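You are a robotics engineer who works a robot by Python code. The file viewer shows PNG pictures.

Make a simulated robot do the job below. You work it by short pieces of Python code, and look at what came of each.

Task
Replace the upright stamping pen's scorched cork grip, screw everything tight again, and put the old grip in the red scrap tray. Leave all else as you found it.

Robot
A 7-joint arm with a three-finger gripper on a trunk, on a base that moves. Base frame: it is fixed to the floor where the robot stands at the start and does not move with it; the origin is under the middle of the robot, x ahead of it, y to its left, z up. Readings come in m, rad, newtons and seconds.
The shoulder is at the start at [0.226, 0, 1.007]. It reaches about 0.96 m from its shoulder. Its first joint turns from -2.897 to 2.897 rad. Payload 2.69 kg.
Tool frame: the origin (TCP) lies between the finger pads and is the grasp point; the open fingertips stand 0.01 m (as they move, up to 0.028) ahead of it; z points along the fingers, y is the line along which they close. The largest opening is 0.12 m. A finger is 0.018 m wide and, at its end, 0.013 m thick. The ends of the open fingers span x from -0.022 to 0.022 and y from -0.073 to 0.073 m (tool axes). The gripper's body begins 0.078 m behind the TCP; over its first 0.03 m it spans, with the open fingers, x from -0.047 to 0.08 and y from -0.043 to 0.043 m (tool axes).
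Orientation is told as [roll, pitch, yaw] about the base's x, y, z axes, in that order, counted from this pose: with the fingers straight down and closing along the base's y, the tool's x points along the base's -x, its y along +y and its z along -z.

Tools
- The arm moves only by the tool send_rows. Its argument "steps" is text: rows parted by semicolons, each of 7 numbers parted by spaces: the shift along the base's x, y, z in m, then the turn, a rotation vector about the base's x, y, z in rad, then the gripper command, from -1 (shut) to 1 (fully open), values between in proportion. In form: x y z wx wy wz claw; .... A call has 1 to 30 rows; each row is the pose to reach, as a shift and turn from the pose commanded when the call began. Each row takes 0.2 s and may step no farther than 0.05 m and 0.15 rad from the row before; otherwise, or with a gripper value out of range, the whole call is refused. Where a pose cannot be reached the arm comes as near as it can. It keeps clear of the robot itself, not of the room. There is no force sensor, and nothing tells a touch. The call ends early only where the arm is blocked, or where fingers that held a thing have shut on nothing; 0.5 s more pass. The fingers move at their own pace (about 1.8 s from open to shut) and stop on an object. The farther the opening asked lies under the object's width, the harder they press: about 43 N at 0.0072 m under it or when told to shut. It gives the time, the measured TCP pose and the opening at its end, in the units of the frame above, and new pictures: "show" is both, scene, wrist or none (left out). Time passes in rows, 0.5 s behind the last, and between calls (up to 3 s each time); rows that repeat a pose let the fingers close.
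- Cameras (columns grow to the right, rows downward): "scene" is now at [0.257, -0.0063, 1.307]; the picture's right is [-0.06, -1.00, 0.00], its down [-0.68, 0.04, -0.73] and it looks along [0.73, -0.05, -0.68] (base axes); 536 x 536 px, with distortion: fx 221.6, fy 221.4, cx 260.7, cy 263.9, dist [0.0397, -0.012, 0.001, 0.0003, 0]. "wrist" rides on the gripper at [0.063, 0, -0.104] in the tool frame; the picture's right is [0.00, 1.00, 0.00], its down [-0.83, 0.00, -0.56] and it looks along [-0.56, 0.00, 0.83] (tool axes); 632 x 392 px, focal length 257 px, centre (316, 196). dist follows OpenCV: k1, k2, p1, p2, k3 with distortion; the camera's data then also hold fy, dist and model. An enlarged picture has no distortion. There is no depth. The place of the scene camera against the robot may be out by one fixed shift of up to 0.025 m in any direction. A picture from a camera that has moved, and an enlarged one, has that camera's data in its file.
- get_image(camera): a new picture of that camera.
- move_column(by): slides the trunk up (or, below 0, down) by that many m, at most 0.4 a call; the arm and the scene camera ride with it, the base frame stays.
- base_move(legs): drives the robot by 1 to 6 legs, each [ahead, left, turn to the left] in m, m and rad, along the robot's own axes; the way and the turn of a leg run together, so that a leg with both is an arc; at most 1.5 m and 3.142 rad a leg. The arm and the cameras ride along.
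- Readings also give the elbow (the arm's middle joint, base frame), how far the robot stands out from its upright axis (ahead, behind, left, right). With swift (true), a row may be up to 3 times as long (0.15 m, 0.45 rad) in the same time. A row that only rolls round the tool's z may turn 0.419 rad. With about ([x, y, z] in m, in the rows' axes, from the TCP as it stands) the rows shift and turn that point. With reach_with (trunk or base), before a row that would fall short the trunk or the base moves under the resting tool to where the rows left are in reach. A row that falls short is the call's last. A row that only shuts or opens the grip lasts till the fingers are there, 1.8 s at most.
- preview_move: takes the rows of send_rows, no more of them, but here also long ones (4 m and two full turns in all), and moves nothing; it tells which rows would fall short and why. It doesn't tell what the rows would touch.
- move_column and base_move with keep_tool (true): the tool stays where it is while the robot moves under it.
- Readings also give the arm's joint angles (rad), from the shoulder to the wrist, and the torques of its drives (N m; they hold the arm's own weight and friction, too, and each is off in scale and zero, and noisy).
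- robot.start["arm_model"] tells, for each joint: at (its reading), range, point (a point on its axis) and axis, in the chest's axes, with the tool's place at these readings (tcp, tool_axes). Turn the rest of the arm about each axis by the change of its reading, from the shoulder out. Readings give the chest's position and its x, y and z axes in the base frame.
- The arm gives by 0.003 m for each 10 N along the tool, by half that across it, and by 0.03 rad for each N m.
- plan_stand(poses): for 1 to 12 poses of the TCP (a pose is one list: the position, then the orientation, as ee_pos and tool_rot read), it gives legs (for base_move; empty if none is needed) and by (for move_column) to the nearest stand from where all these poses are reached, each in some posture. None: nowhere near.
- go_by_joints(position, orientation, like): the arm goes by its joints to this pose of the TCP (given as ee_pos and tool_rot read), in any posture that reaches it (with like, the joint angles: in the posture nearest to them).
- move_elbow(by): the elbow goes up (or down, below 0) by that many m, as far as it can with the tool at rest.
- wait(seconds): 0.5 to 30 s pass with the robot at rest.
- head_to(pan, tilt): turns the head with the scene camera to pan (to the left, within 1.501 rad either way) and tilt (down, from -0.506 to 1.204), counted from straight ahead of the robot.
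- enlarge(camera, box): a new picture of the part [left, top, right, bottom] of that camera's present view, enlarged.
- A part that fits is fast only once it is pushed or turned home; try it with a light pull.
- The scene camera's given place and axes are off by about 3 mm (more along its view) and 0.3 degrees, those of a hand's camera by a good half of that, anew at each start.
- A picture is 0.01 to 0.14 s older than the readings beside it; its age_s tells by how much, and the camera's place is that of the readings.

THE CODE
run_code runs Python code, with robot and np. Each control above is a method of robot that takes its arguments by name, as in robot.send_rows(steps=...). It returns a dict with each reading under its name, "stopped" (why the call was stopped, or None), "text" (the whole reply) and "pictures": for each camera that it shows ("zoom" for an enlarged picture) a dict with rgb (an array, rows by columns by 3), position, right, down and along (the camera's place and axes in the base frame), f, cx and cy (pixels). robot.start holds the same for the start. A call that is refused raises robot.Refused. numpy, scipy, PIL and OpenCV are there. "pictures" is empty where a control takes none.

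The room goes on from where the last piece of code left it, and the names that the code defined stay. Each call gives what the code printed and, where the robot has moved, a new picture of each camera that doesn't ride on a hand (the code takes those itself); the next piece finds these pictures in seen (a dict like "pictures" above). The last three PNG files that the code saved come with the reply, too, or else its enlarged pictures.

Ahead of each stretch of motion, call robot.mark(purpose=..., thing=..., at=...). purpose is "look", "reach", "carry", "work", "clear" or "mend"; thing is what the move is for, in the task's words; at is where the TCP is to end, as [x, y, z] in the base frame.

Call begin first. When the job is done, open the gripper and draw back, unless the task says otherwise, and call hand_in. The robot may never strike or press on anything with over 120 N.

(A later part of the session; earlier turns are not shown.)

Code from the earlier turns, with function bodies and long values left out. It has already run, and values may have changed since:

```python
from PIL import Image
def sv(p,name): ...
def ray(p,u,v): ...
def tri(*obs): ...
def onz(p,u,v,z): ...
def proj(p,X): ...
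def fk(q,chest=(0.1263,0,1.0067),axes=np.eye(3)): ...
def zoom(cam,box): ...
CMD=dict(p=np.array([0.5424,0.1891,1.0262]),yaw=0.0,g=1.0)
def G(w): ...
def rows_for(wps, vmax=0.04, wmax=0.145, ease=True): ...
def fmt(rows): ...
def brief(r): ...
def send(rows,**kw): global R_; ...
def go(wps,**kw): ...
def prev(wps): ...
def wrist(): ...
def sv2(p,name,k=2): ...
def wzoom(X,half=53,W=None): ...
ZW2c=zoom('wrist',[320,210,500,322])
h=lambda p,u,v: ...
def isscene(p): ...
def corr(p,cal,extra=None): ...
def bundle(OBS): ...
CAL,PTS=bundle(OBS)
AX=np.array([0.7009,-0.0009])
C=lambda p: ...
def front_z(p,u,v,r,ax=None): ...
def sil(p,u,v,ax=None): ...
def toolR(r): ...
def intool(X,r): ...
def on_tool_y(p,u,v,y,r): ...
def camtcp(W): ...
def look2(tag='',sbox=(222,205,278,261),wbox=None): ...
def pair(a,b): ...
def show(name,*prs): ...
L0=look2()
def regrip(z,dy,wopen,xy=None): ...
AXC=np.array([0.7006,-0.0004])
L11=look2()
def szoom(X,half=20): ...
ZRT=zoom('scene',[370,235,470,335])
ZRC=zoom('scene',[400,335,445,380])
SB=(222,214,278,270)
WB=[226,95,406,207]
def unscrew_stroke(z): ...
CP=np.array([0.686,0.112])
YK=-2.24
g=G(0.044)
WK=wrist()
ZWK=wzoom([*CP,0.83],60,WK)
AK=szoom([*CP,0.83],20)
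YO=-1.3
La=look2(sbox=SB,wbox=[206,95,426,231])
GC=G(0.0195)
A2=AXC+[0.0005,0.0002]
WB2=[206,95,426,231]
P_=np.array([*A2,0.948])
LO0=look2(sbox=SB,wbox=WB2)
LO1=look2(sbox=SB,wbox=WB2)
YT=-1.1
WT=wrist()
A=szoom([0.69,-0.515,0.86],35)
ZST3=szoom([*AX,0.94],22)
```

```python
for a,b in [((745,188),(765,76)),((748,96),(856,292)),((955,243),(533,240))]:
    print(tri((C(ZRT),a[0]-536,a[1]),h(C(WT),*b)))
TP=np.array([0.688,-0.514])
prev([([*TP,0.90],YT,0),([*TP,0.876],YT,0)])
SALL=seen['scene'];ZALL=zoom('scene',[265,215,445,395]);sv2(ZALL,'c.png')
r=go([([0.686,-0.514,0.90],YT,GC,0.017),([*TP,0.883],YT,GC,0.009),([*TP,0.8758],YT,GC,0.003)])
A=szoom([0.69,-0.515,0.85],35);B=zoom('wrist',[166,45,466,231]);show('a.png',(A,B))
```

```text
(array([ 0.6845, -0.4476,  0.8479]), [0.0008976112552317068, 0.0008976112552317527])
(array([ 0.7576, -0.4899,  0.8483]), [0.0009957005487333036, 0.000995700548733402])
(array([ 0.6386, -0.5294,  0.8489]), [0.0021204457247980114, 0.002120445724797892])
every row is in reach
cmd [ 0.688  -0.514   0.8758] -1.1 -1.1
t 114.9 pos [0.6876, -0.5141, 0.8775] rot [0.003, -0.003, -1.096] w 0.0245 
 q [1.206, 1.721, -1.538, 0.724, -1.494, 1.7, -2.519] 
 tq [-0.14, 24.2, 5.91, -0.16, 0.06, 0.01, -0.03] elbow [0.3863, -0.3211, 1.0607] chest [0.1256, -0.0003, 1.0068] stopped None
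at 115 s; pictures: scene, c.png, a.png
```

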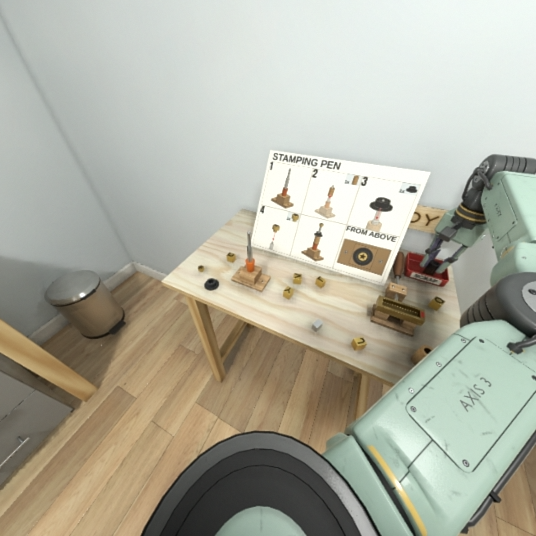

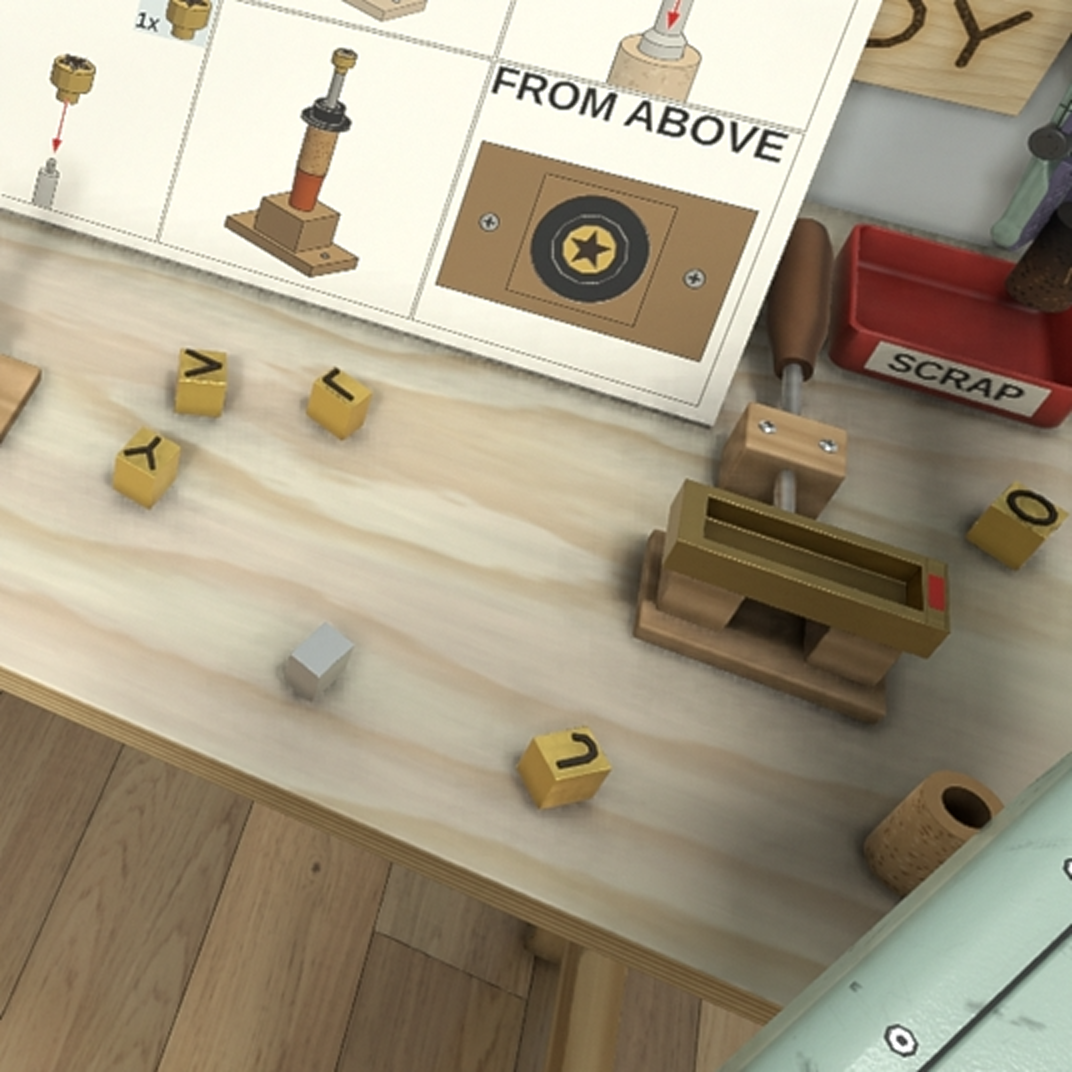

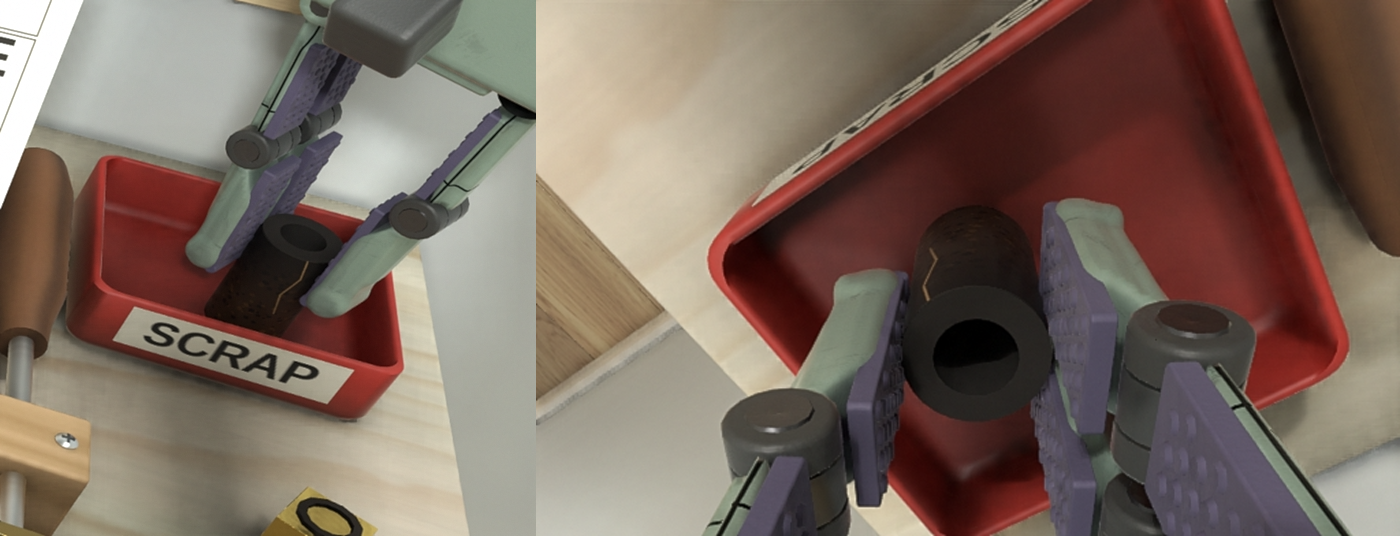

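```python
robot.mark(purpose='clear',thing='scorched cork grip',at=[0.68,-0.51,0.925])
g=G(0.046);P_=CMD['p'].copy()
r=send([(P_,YT,G(0.042))]+[(np.array([*TP,z]),YT,g) for z in (0.888,0.905)]+[(np.array([0.68,-0.508,0.925]),YT,g)])
A=szoom([0.69,-0.515,0.85],35)
NP=np.array([0.4443,-0.347])
robot.mark(purpose='reach',thing='new cork grip',at=[*NP,0.868])
r=go([([0.62,-0.465,0.955],YT,g),([0.48,-0.37,0.955],YT,g),([*NP,0.915],YT,g,0.02)])
WN=wrist();ZWN=wzoom([*NP,0.86],100,WN);sv2(ZWN,'b.png');show('a.png',(A,WN))
print(2*proj(C(ZWN),[*NP,0.863]))
```

```text
cmd [ 0.68  -0.508  0.925] -1.1 -1.1
t 116.6 pos [0.6797, -0.5078, 0.9258] rot [0.004, -0.005, -1.098] w 0.046 
 q [1.227, 1.787, -1.51, 0.749, -1.466, 1.763, -2.505] 
 tq [-1.0, 24.59, 6.95, -0.98, 0.08, 0.1, -0.11] elbow [0.3774, -0.3169, 1.0863] chest [0.1258, -0.0004, 1.0067] stopped None
cmd [ 0.4443 -0.347   0.915 ] -1.1 -1.1
t 119.0 pos [0.4421, -0.3474, 0.9148] rot [0.004, -0.005, -1.097] w 0.046 
 q [2.084, 1.806, -1.312, 2.054, -1.244, 1.677, -2.026] 
 tq [-1.04, 14.76, 9.76, -3.22, 0.08, 0.09, -0.07] elbow [0.082, -0.3178, 1.0975] chest [0.1252, -0.0009, 1.0054] stopped None
[640.9703 391.6253]
at 119 s; pictures: scene, b.png, a.png
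```

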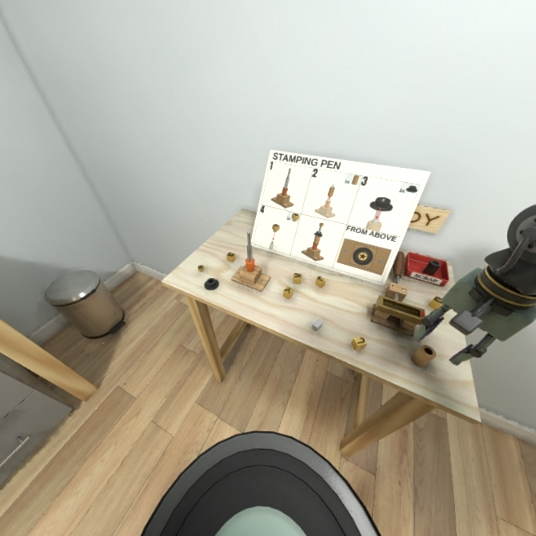

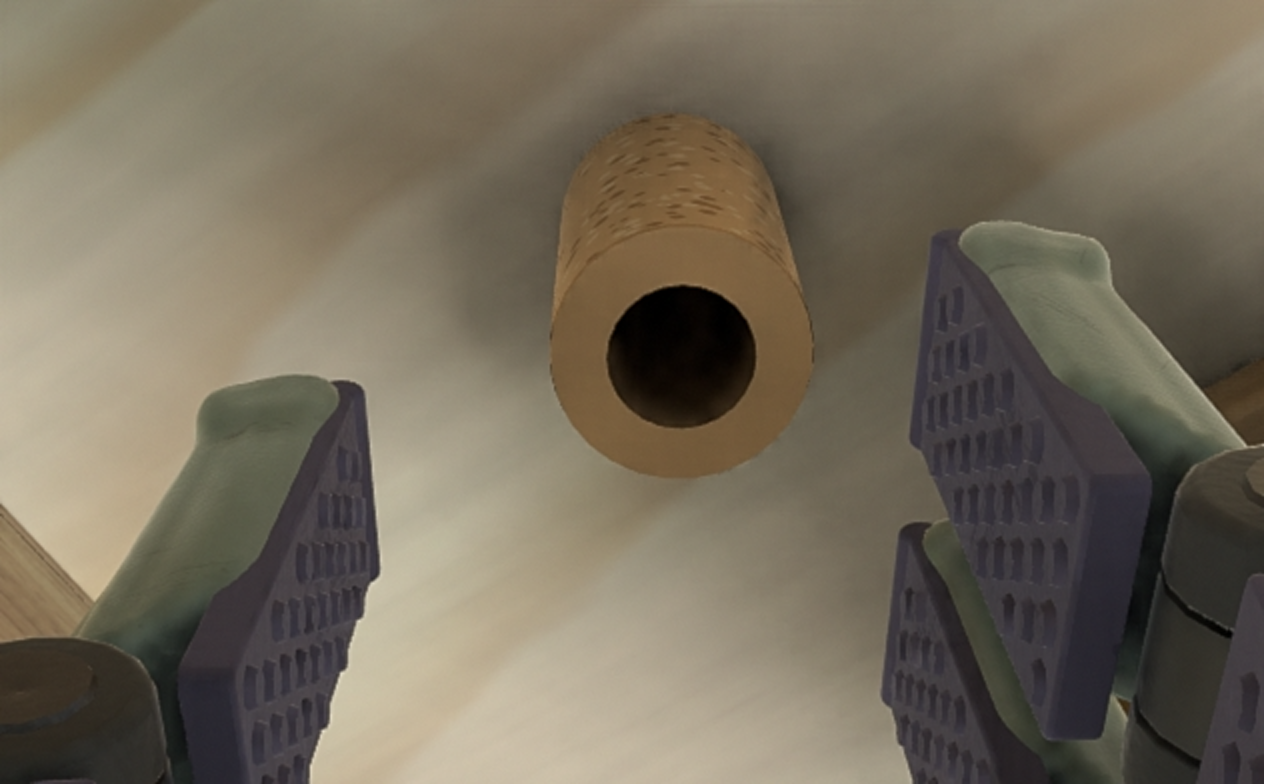

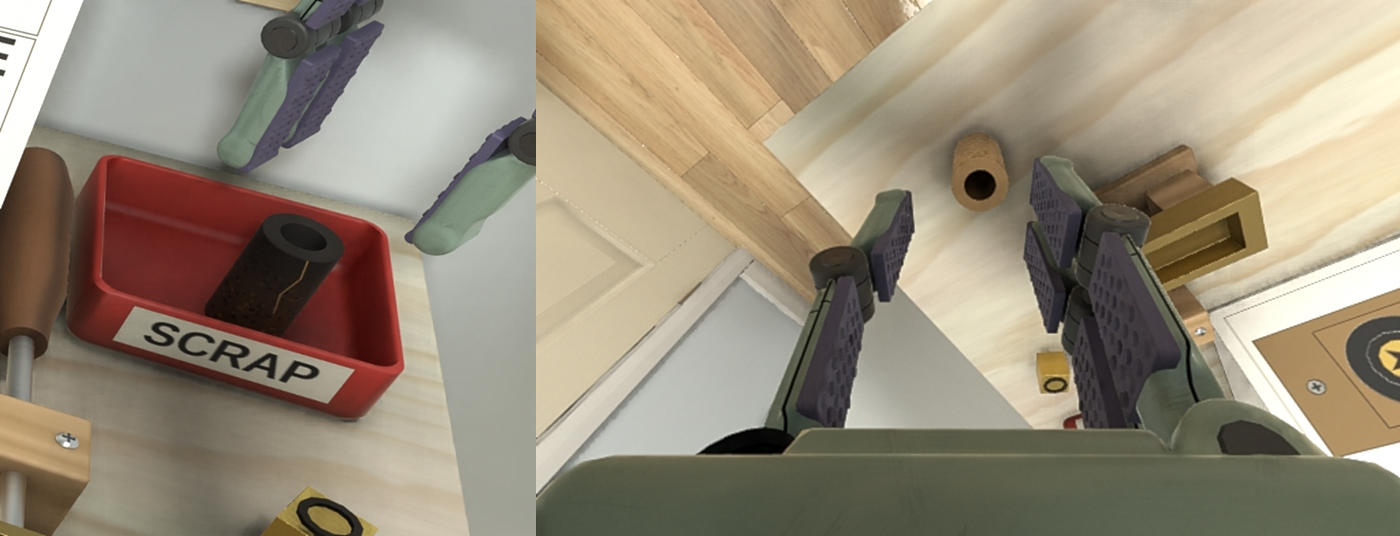

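```python
X=onz(C(ZWN),681.5/2,357.5/2,0.8628);print(X,camtcp(WN))
print(tri((C(ZRC),1408-1072,197),h(C(ZW2c),549,706),h(C(ZWN),681.5,357.5)))
ty=np.array([-np.sin(YT),np.cos(YT)])
NP2=X[:2]-0.0003*ty+np.array([0.0008,0])
print(NP2)
robot.mark(purpose='reach',thing='new cork grip',at=[*NP2,0.868])
r=go([([*NP2,0.897],YT,g,0.02),([*NP2,0.868],YT,g,0.012)])
A=szoom([*NP2,0.86],40);B=zoom('wrist',WB2);show('a.png',(A,B),LO0)
```

```text
[ 0.4463 -0.342   0.8628] [ 0.4431 -0.3464  0.9134]
(array([ 0.445 , -0.3437,  0.8647]), [0.0023594888112874485, 0.0009690124782085109, 0.0023401729724152275])
[ 0.4468 -0.3422]
cmd [ 0.4468 -0.3422  0.868 ] -1.1 -1.1
t 120.3 pos [0.4459, -0.343, 0.87] rot [0.003, -0.004, -1.098] w 0.046 
 q [2.08, 1.754, -1.398, 2.107, -1.328, 1.62, -1.997] 
 tq [-0.01, 14.33, 9.89, -1.8, 0.02, -0.03, -0.08] elbow [0.0848, -0.3239, 1.0777] chest [0.1253, -0.0009, 1.0053] stopped None
at 120 s; pictures: scene, a.png
```

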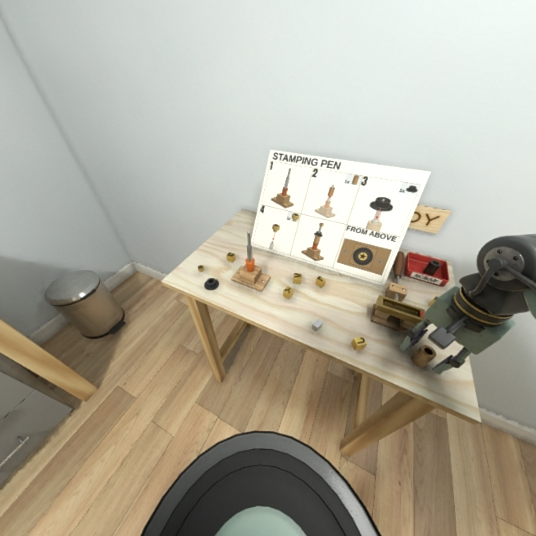

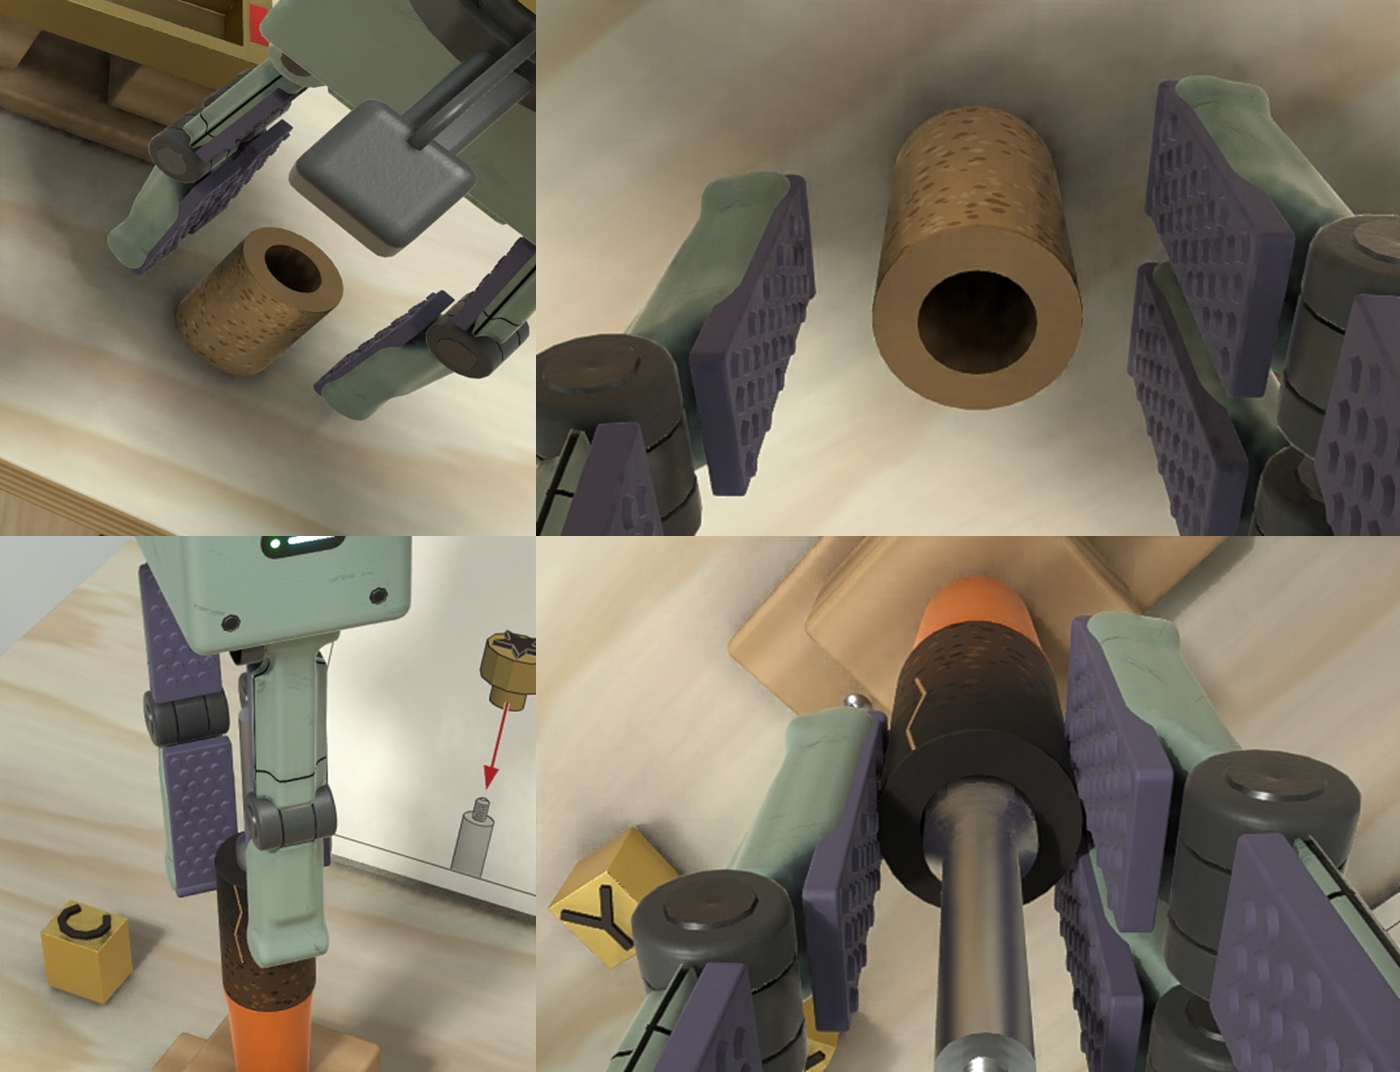

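```python
Rc=np.array([[0.0045,1,0.0005],[-0.8306,0.0045,-0.5568],[-0.5568,0.003,0.8306]]).T
U_,_,V_=np.linalg.svd(Rc);Rc=U_@V_
def T(p):
    q=dict(p);q['position']=np.array([0.0627,0,-0.1052]);q['right'],q['down'],q['along']=Rc.T
    return corr(q,CAL)
def pp(u,v): return (u-536+.5)*632/864-.5,((v%536)+.5)*392/536-.5
for z in (0.010,0.011,0.012): print('old',onz(T(LO0[1]),*pp(981,284),z),onz(T(LO0[1]),*pp(1083,284),z)[1]-onz(T(LO0[1]),*pp(880,284),z)[1])
for z in (0.005,0.006,0.007): print('new',onz(T(B),*pp(977.5,324),z),onz(T(B),*pp(1082.5,324),z)[1]-onz(T(B),*pp(873,324),z)[1])
print('shaft top',onz(T(LO1[1]),*pp(977,989),0.9605-0.9844))
print('head',onz(T(L0[1]),*pp(988,255),1.016-1.002),onz(T(L11[1]),*pp(989,256),1.016-1.002))
```

```text
old [0.0016 0.0007 0.01  ] 0.02590793765687789
old [0.0011 0.0007 0.011 ] 0.02613369976306175
old [0.0006 0.0008 0.012 ] 0.026359461869245607
new [-0.0014  0.0003  0.005 ] 0.026225188402142635
new [-0.002   0.0003  0.006 ] 0.026464125542205723
new [-0.0025  0.0003  0.007 ] 0.02670306268226881
shaft top [ 0.0003 -0.     -0.0239]
head [-0.0001  0.0008  0.014 ] [-0.0002  0.0008  0.014 ]
at 120 s; pictures: none, as the robot has not moved
```

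```python
NP3=NP2+np.array([0.0005,-0.0018])
P_=np.array([*NP3,0.868])
r=send([(P_,YT,G(0.036)),(P_,YT,GC)])
LN0=(szoom([*NP2,0.86],40),zoom('wrist',WB2))
assert 0.022<r['width']<0.028
robot.mark(purpose='carry',thing='new cork grip, onto the pen',at=[*AXC,0.942])
YN=0.0
r=go([([*NP3,0.88],YT,GC,0.012),([0.452,-0.335,0.93],-1.02,GC,0.026),([0.52,-0.24,1.01],-0.7,GC),([0.65,-0.07,1.06],-0.2,GC),([0.695,-0.008,1.06],-0.03,GC,0.026),([*AXC,1.047],YN,GC,0.008)])
LN1=(zoom('scene',(222,190,278,246)),zoom('wrist',WB2));show('a.png',LN0,LN1)
```

```text
cmd [ 0.4473 -0.344   0.868 ] -1.1 -1.1
t 121.3 pos [0.4461, -0.3432, 0.8698] rot [0.003, -0.004, -1.097] w 0.0246 
 q [2.079, 1.752, -1.4, 2.101, -1.33, 1.62, -2.0] 
 tq [-0.46, 14.92, 9.87, -1.76, -0.03, -0.02, -0.02] elbow [0.0852, -0.3261, 1.0774] chest [0.1253, -0.0009, 1.0053] stopped None
cmd [ 0.7006 -0.0004  1.047 ] 0.0 0.0
t 125.5 pos [0.7004, 0.0005, 1.0487] rot [0.002, 0.0, 0.0] w 0.0246 
 q [0.906, 1.995, -1.232, 1.613, -1.112, 1.861, -2.293] 
 tq [-0.36, 16.28, 9.08, -3.49, -0.05, 0.02, -0.08] elbow [0.4505, -0.2351, 1.1675] chest [0.1254, -0.0009, 1.0059] stopped None
at 126 s; pictures: scene, a.png
```

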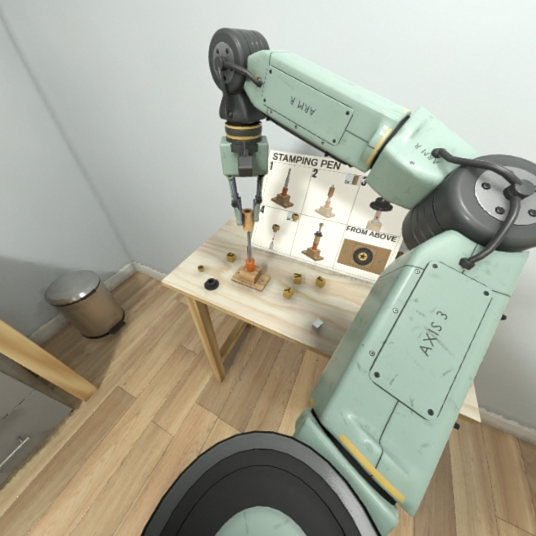

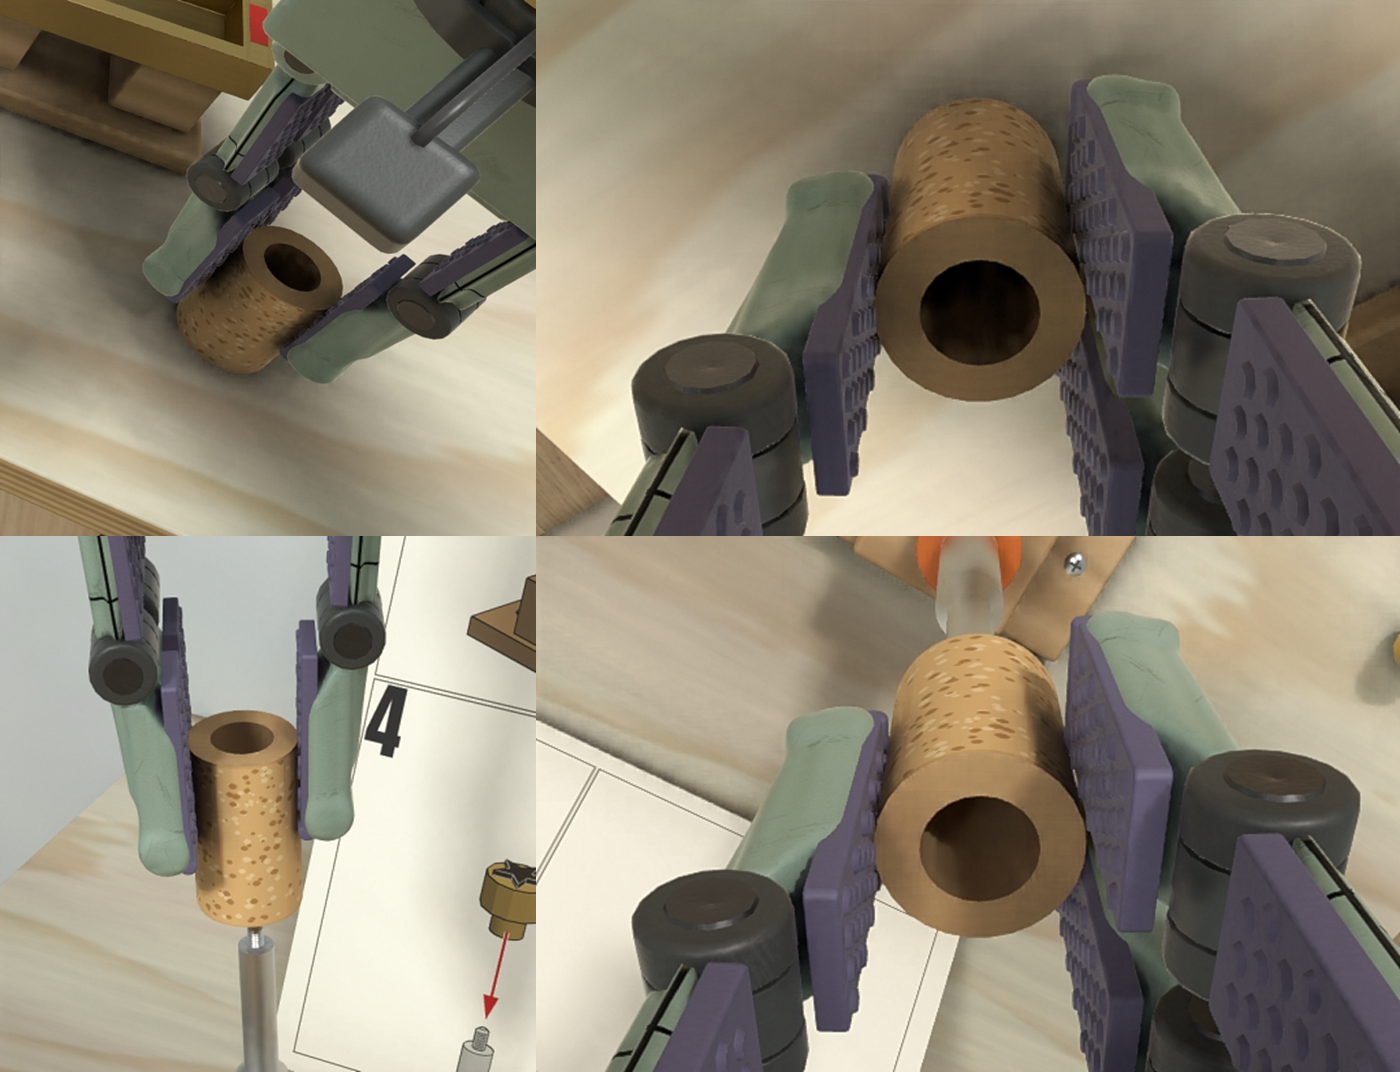

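```python
print('new top in tool',onz(T(LN1[1]),*pp(980,850),0.0045))
A3=AXC+np.array([0,-0.001])
r=go([([*A3,1.043],YN,GC,0.005),([*A3,1.028],YN,GC,0.005),([*A3,0.999],YN,GC,0.01)])
LN2=(zoom('scene',(222,205,278,261)),zoom('wrist',WB2));show('a.png',LN2)
sv2(zoom('scene',(235,227,265,257)),'b.png')
ZWN2=zoom('wrist',(236,85,396,184));sv2(ZWN2,'c.png')
```

```text
new top in tool [0.0003 0.0006 0.0045]
cmd [ 0.7006 -0.0014  0.999 ] 0.0 0.0
t 127.3 pos [0.7014, -0.0015, 0.9992] rot [0.002, 0.0, -0.002] w 0.0246 
 q [0.929, 1.927, -1.279, 1.703, -1.168, 1.792, -2.267] 
 tq [-0.61, 16.54, 9.75, -2.94, -0.02, 0.0, -0.03] elbow [0.452, -0.2473, 1.1402] chest [0.1254, -0.0009, 1.0059] stopped None
at 127 s; pictures: scene, a.png, b.png, c.png
```

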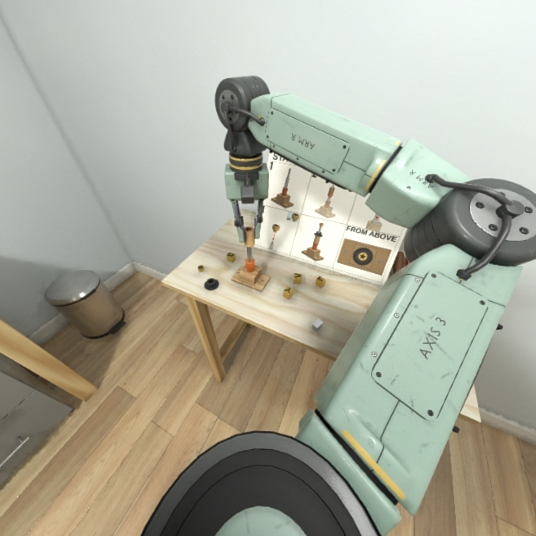

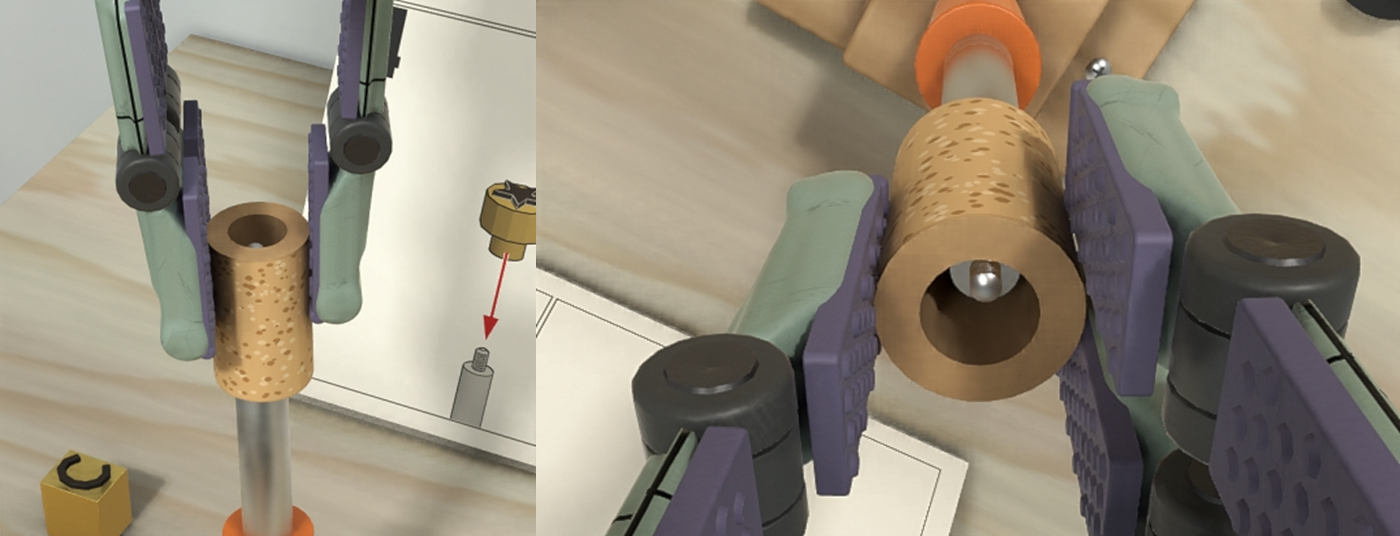

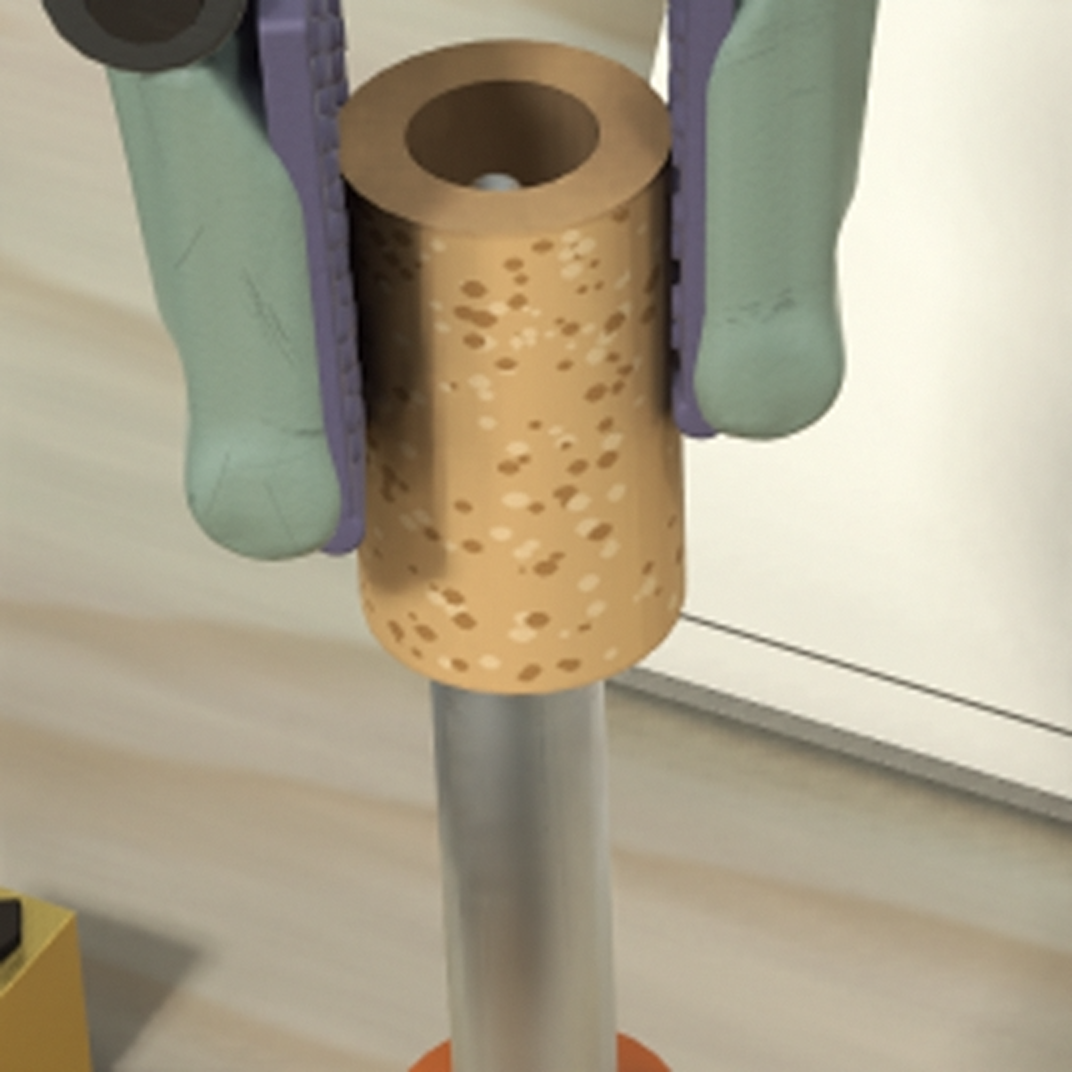

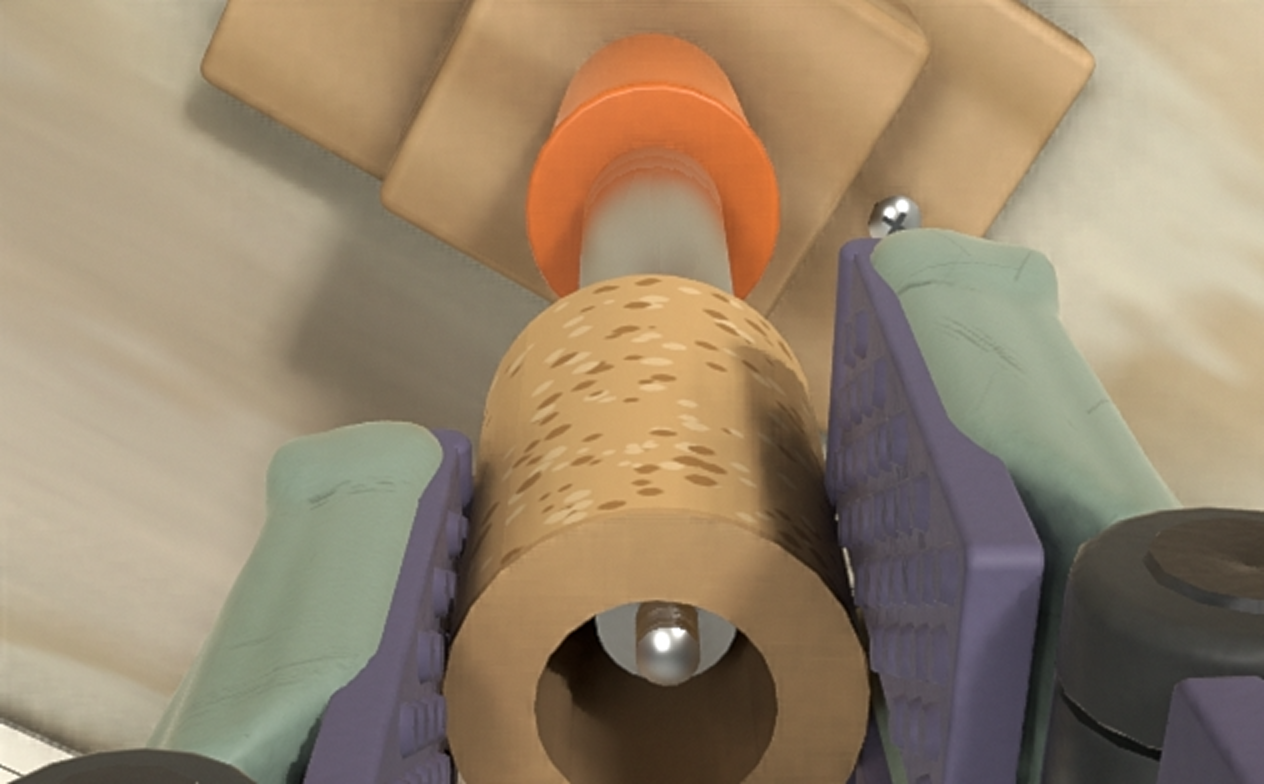

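```python
Xs=onz(T(ZWN2),667/2,616/2,0.0148);print(Xs)
A4=A3+np.array([-(Xs[0]-0.0005)*0.7,0.0007]);print(A4)
r=go([([*A4,0.997],YN,GC,0.005),([*A4,0.982],YN,GC,0.004)])
if r['joint torques'][2]>7.5 and r['ee_pos'][2]<0.985:
    r=go([([*A4,0.947],YN,GC,0.009),([*A4,0.9405],YN,GC,0.003)])
LN3=(zoom('scene',SB),zoom('wrist',WB2));show('a.png',LN3,LO0)
sv2(zoom('scene',(233,238,267,272)),'b.png')
```

```text
[0.0015 0.0014 0.0148]
[ 0.6999 -0.0007]
cmd [ 0.6999 -0.0007  0.982 ] 0.0 0.0
t 128.7 pos [0.6997, -0.0006, 0.9822] rot [0.002, 0.0, -0.002] w 0.0246 
 q [0.941, 1.918, -1.306, 1.737, -1.176, 1.758, -2.26] 
 tq [-0.17, 15.84, 9.58, -2.97, -0.07, -0.03, -0.11] elbow [0.4525, -0.2517, 1.137] chest [0.1253, -0.0009, 1.0053] stopped None
cmd [ 0.6999 -0.0007  0.9405] 0.0 0.0
t 130.2 pos [0.6998, 0.0007, 0.945] rot [0.002, -0.001, -0.002] w 0.0246 
 q [0.951, 1.868, -1.354, 1.794, -1.23, 1.705, -2.241] 
 tq [-0.52, 13.79, 7.38, -1.91, 0.05, -0.02, -0.1] elbow [0.4531, -0.2603, 1.1188] chest [0.1249, -0.0009, 1.0056] stopped None
at 130 s; pictures: scene, a.png, b.png
```

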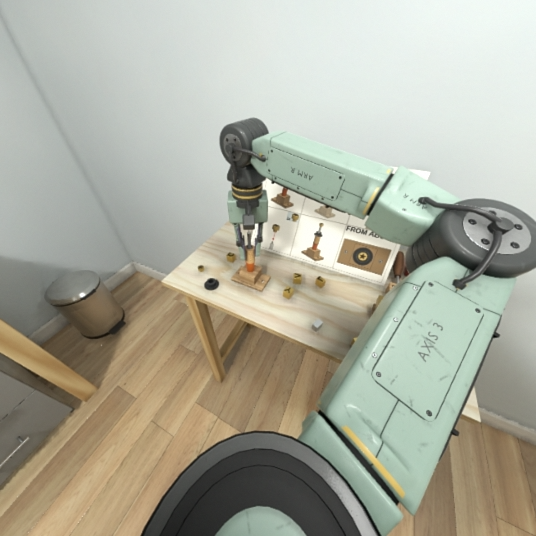

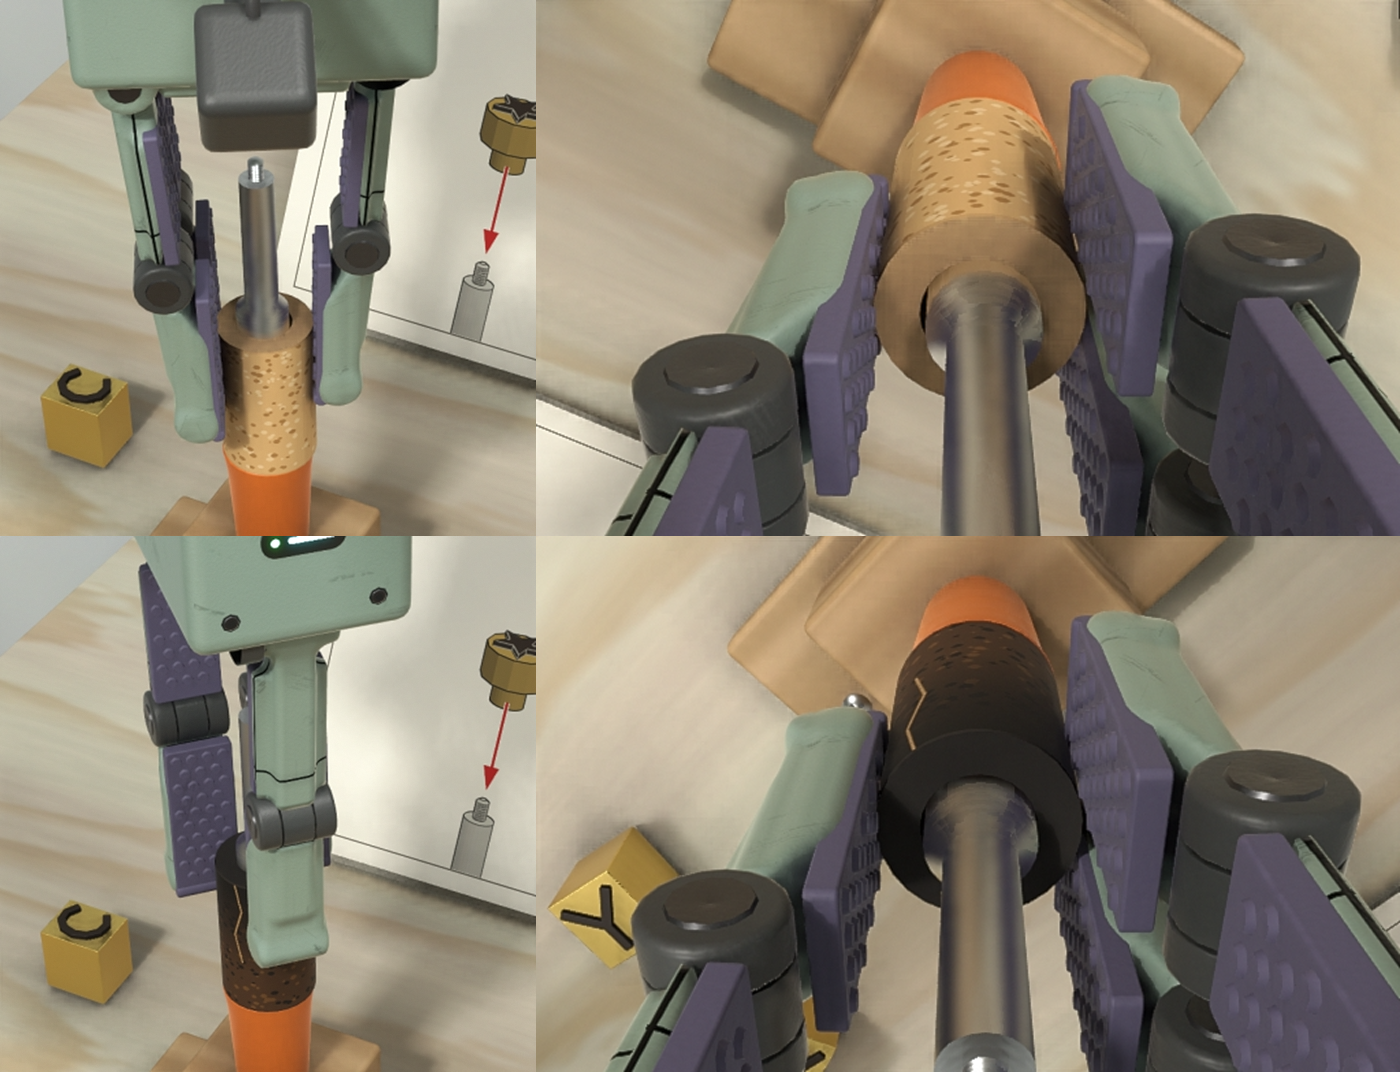

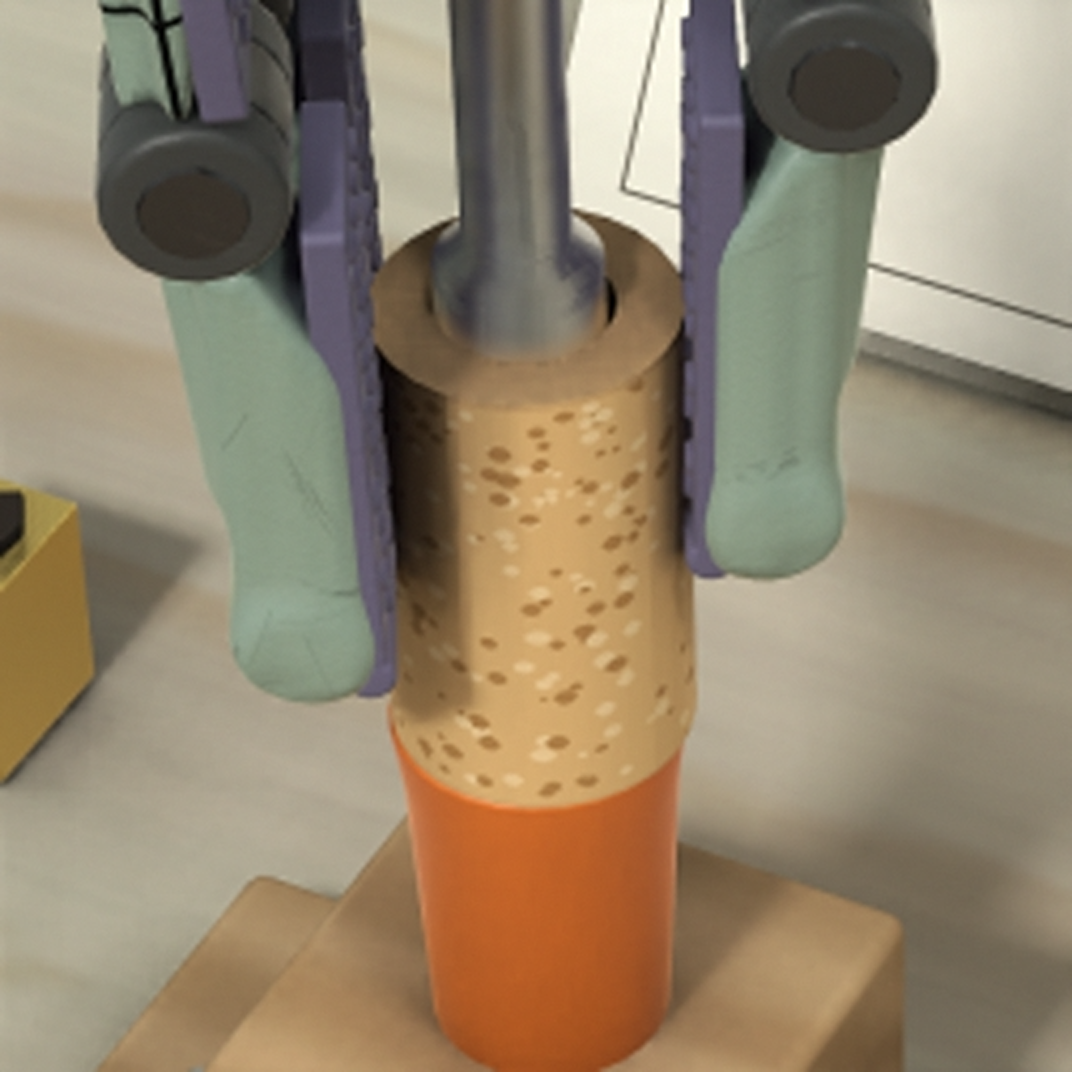

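```python
robot.mark(purpose='clear',thing='new cork grip',at=[*A4,1.035])
g=G(0.044)
r=send([(np.array([*A4,0.9415]),YN,GC),(np.array([*A4,0.9415]),YN,g)]+[(np.array([*A4,z]),YN,g) for z in (0.955,0.985,1.015,1.035)])
YK2=0.378
Xc=onz(C(ZWK),*pp(990.5,266),0.8337);print(Xc)
CP2=CP+np.array([0.0005,-0.0005])
robot.mark(purpose='reach',thing='collar',at=[*CP2,0.851])
r=go([([0.696,0.04,1.04],0.08,g),([0.69,0.085,1.01],0.2,g),([0.687,0.108,0.96],0.3,g),([*CP2,0.89],YK2,g,0.035),([*CP2,0.868],YK2,g,0.012)])
WK2=wrist();B=zoom('wrist',WB);A=szoom([*CP,0.84],22);show('a.png',(A,B))
```

```text
cmd [ 0.6999 -0.0007  1.035 ] 0.0 0.0
t 132.3 pos [0.7, -0.0019, 1.037] rot [0.004, -0.001, -0.002] w 0.0438 
 q [0.916, 1.977, -1.239, 1.639, -1.124, 1.843, -2.285] 
 tq [-0.82, 16.41, 9.01, -3.65, -0.06, 0.08, -0.06] elbow [0.4528, -0.2351, 1.157] chest [0.1253, -0.0009, 1.0053] stopped None
[0.6867 0.1114 0.8337]
cmd [0.6865 0.1115 0.868 ] 0.378 0.378
t 134.9 pos [0.6858, 0.1132, 0.8701] rot [0.0, 0.003, 0.378] w 0.0438 
 q [0.717, 1.794, -1.478, 1.869, -1.328, 1.593, -2.354] 
 tq [-0.65, 15.95, 10.07, -2.35, -0.03, -0.02, -0.05] elbow [0.5133, -0.2054, 1.091] chest [0.1253, -0.001, 1.0054] stopped None
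at 135 s; pictures: scene, a.png
```

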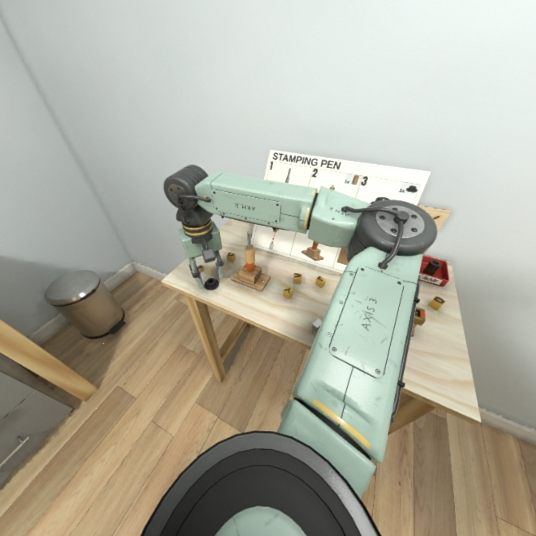

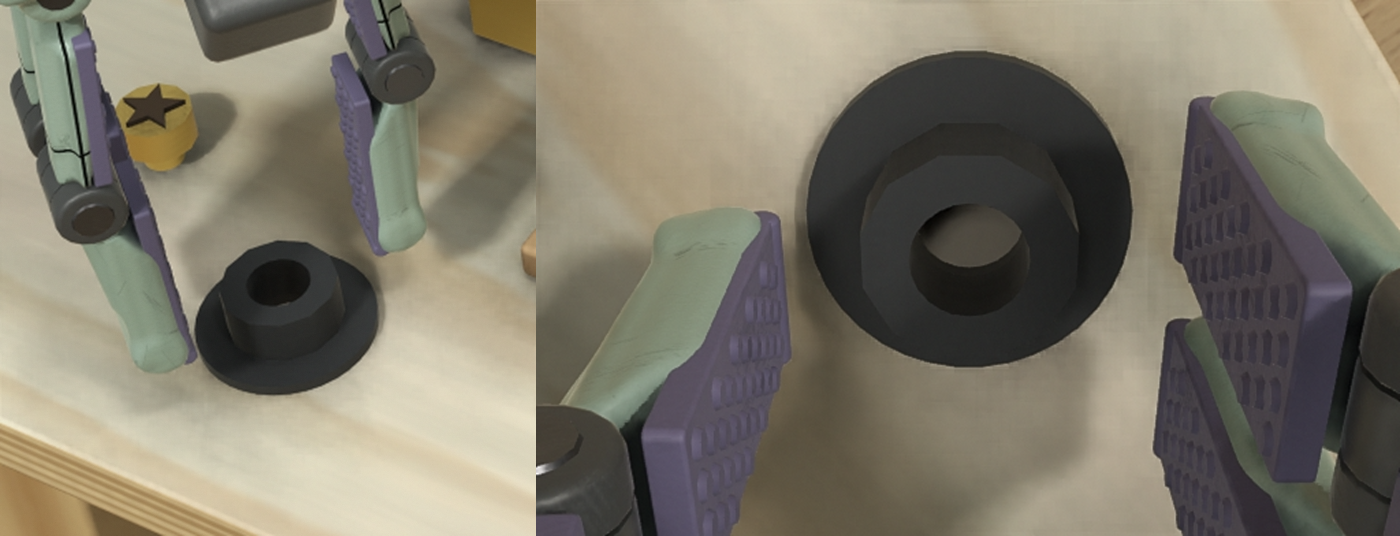

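```python
def tool2base(v,yaw): return np.array([-np.cos(yaw),-np.sin(yaw)])*v[0]+np.array([-np.sin(yaw),np.cos(yaw)])*v[1]
ref=onz(T(B),*pp(981,327),0.0183);now=onz(T(B),*pp(970,261),0.8695-0.8337);print(ref,now)
CP3=CP2+tool2base(now-ref,YK2);print(CP3)
assert np.linalg.norm(CP3-CP2)<0.003
r=go([([*CP3,0.8507],YK2,g,0.009)])
r=send([(CMD['p'].copy(),YK2,-1)])
LK0=(szoom([*CP,0.84],22),zoom('wrist',WB))
assert 0.023<r['width']<0.028
robot.mark(purpose='carry',thing='collar, onto the pen',at=[*AXC,0.973])
YS=0.62
A5=AXC-tool2base([0,0.0003],YS)+np.array([-0.0003,0])
r=go([([*CP3,0.865],YK2,-1,0.015),([0.687,0.107,0.97],0.45,-1),([0.691,0.08,1.025],0.52,-1,0.032),([0.698,0.02,1.043],0.59,-1,0.032),([*A5,1.038],YS,-1,0.012),([*A5,1.028],YS,-1,0.005)])
LK1=(zoom('scene',(222,200,278,256)),zoom('wrist',WB));show('a.png',LK0,LK1)
```

```text
[-0.0005  0.0005  0.0183] [-0.0003 -0.0007  0.0358]
[0.6868 0.1103]
cmd [0.6868 0.1103 0.8507] 0.378 0.378
t 135.6 pos [0.6858, 0.1114, 0.8517] rot [0.0, 0.003, 0.378] w 0.0438 
 q [0.721, 1.772, -1.506, 1.883, -1.358, 1.571, -2.349] 
 tq [-0.15, 16.04, 10.15, -1.69, -0.05, -0.04, -0.11] elbow [0.5114, -0.2058, 1.0792] chest [0.1254, -0.0009, 1.0054] stopped None
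cmd [0.6868 0.1103 0.8507] 0.378 0.378
t 136.5 pos [0.6858, 0.1114, 0.8517] rot [0.0, 0.003, 0.378] w 0.0261 
 q [0.721, 1.772, -1.506, 1.883, -1.358, 1.571, -2.351] 
 tq [-0.5, 16.63, 10.33, -1.82, 0.02, 0.01, -0.06] elbow [0.5114, -0.2058, 1.0792] chest [0.1253, -0.0009, 1.0054] stopped None
cmd [ 0.7005 -0.0006  1.028 ] 0.62 0.62
t 139.3 pos [0.7003, -0.001, 1.0299] rot [-0.002, 0.001, 0.618] w 0.0261 
 q [0.895, 1.908, -1.196, 1.653, -1.187, 1.894, -2.876] 
 tq [-0.35, 16.51, 9.53, -3.16, 0.05, -0.02, -0.04] elbow [0.4621, -0.2421, 1.1391] chest [0.1253, -0.0009, 1.0059] stopped None
at 139 s; pictures: scene, a.png
```

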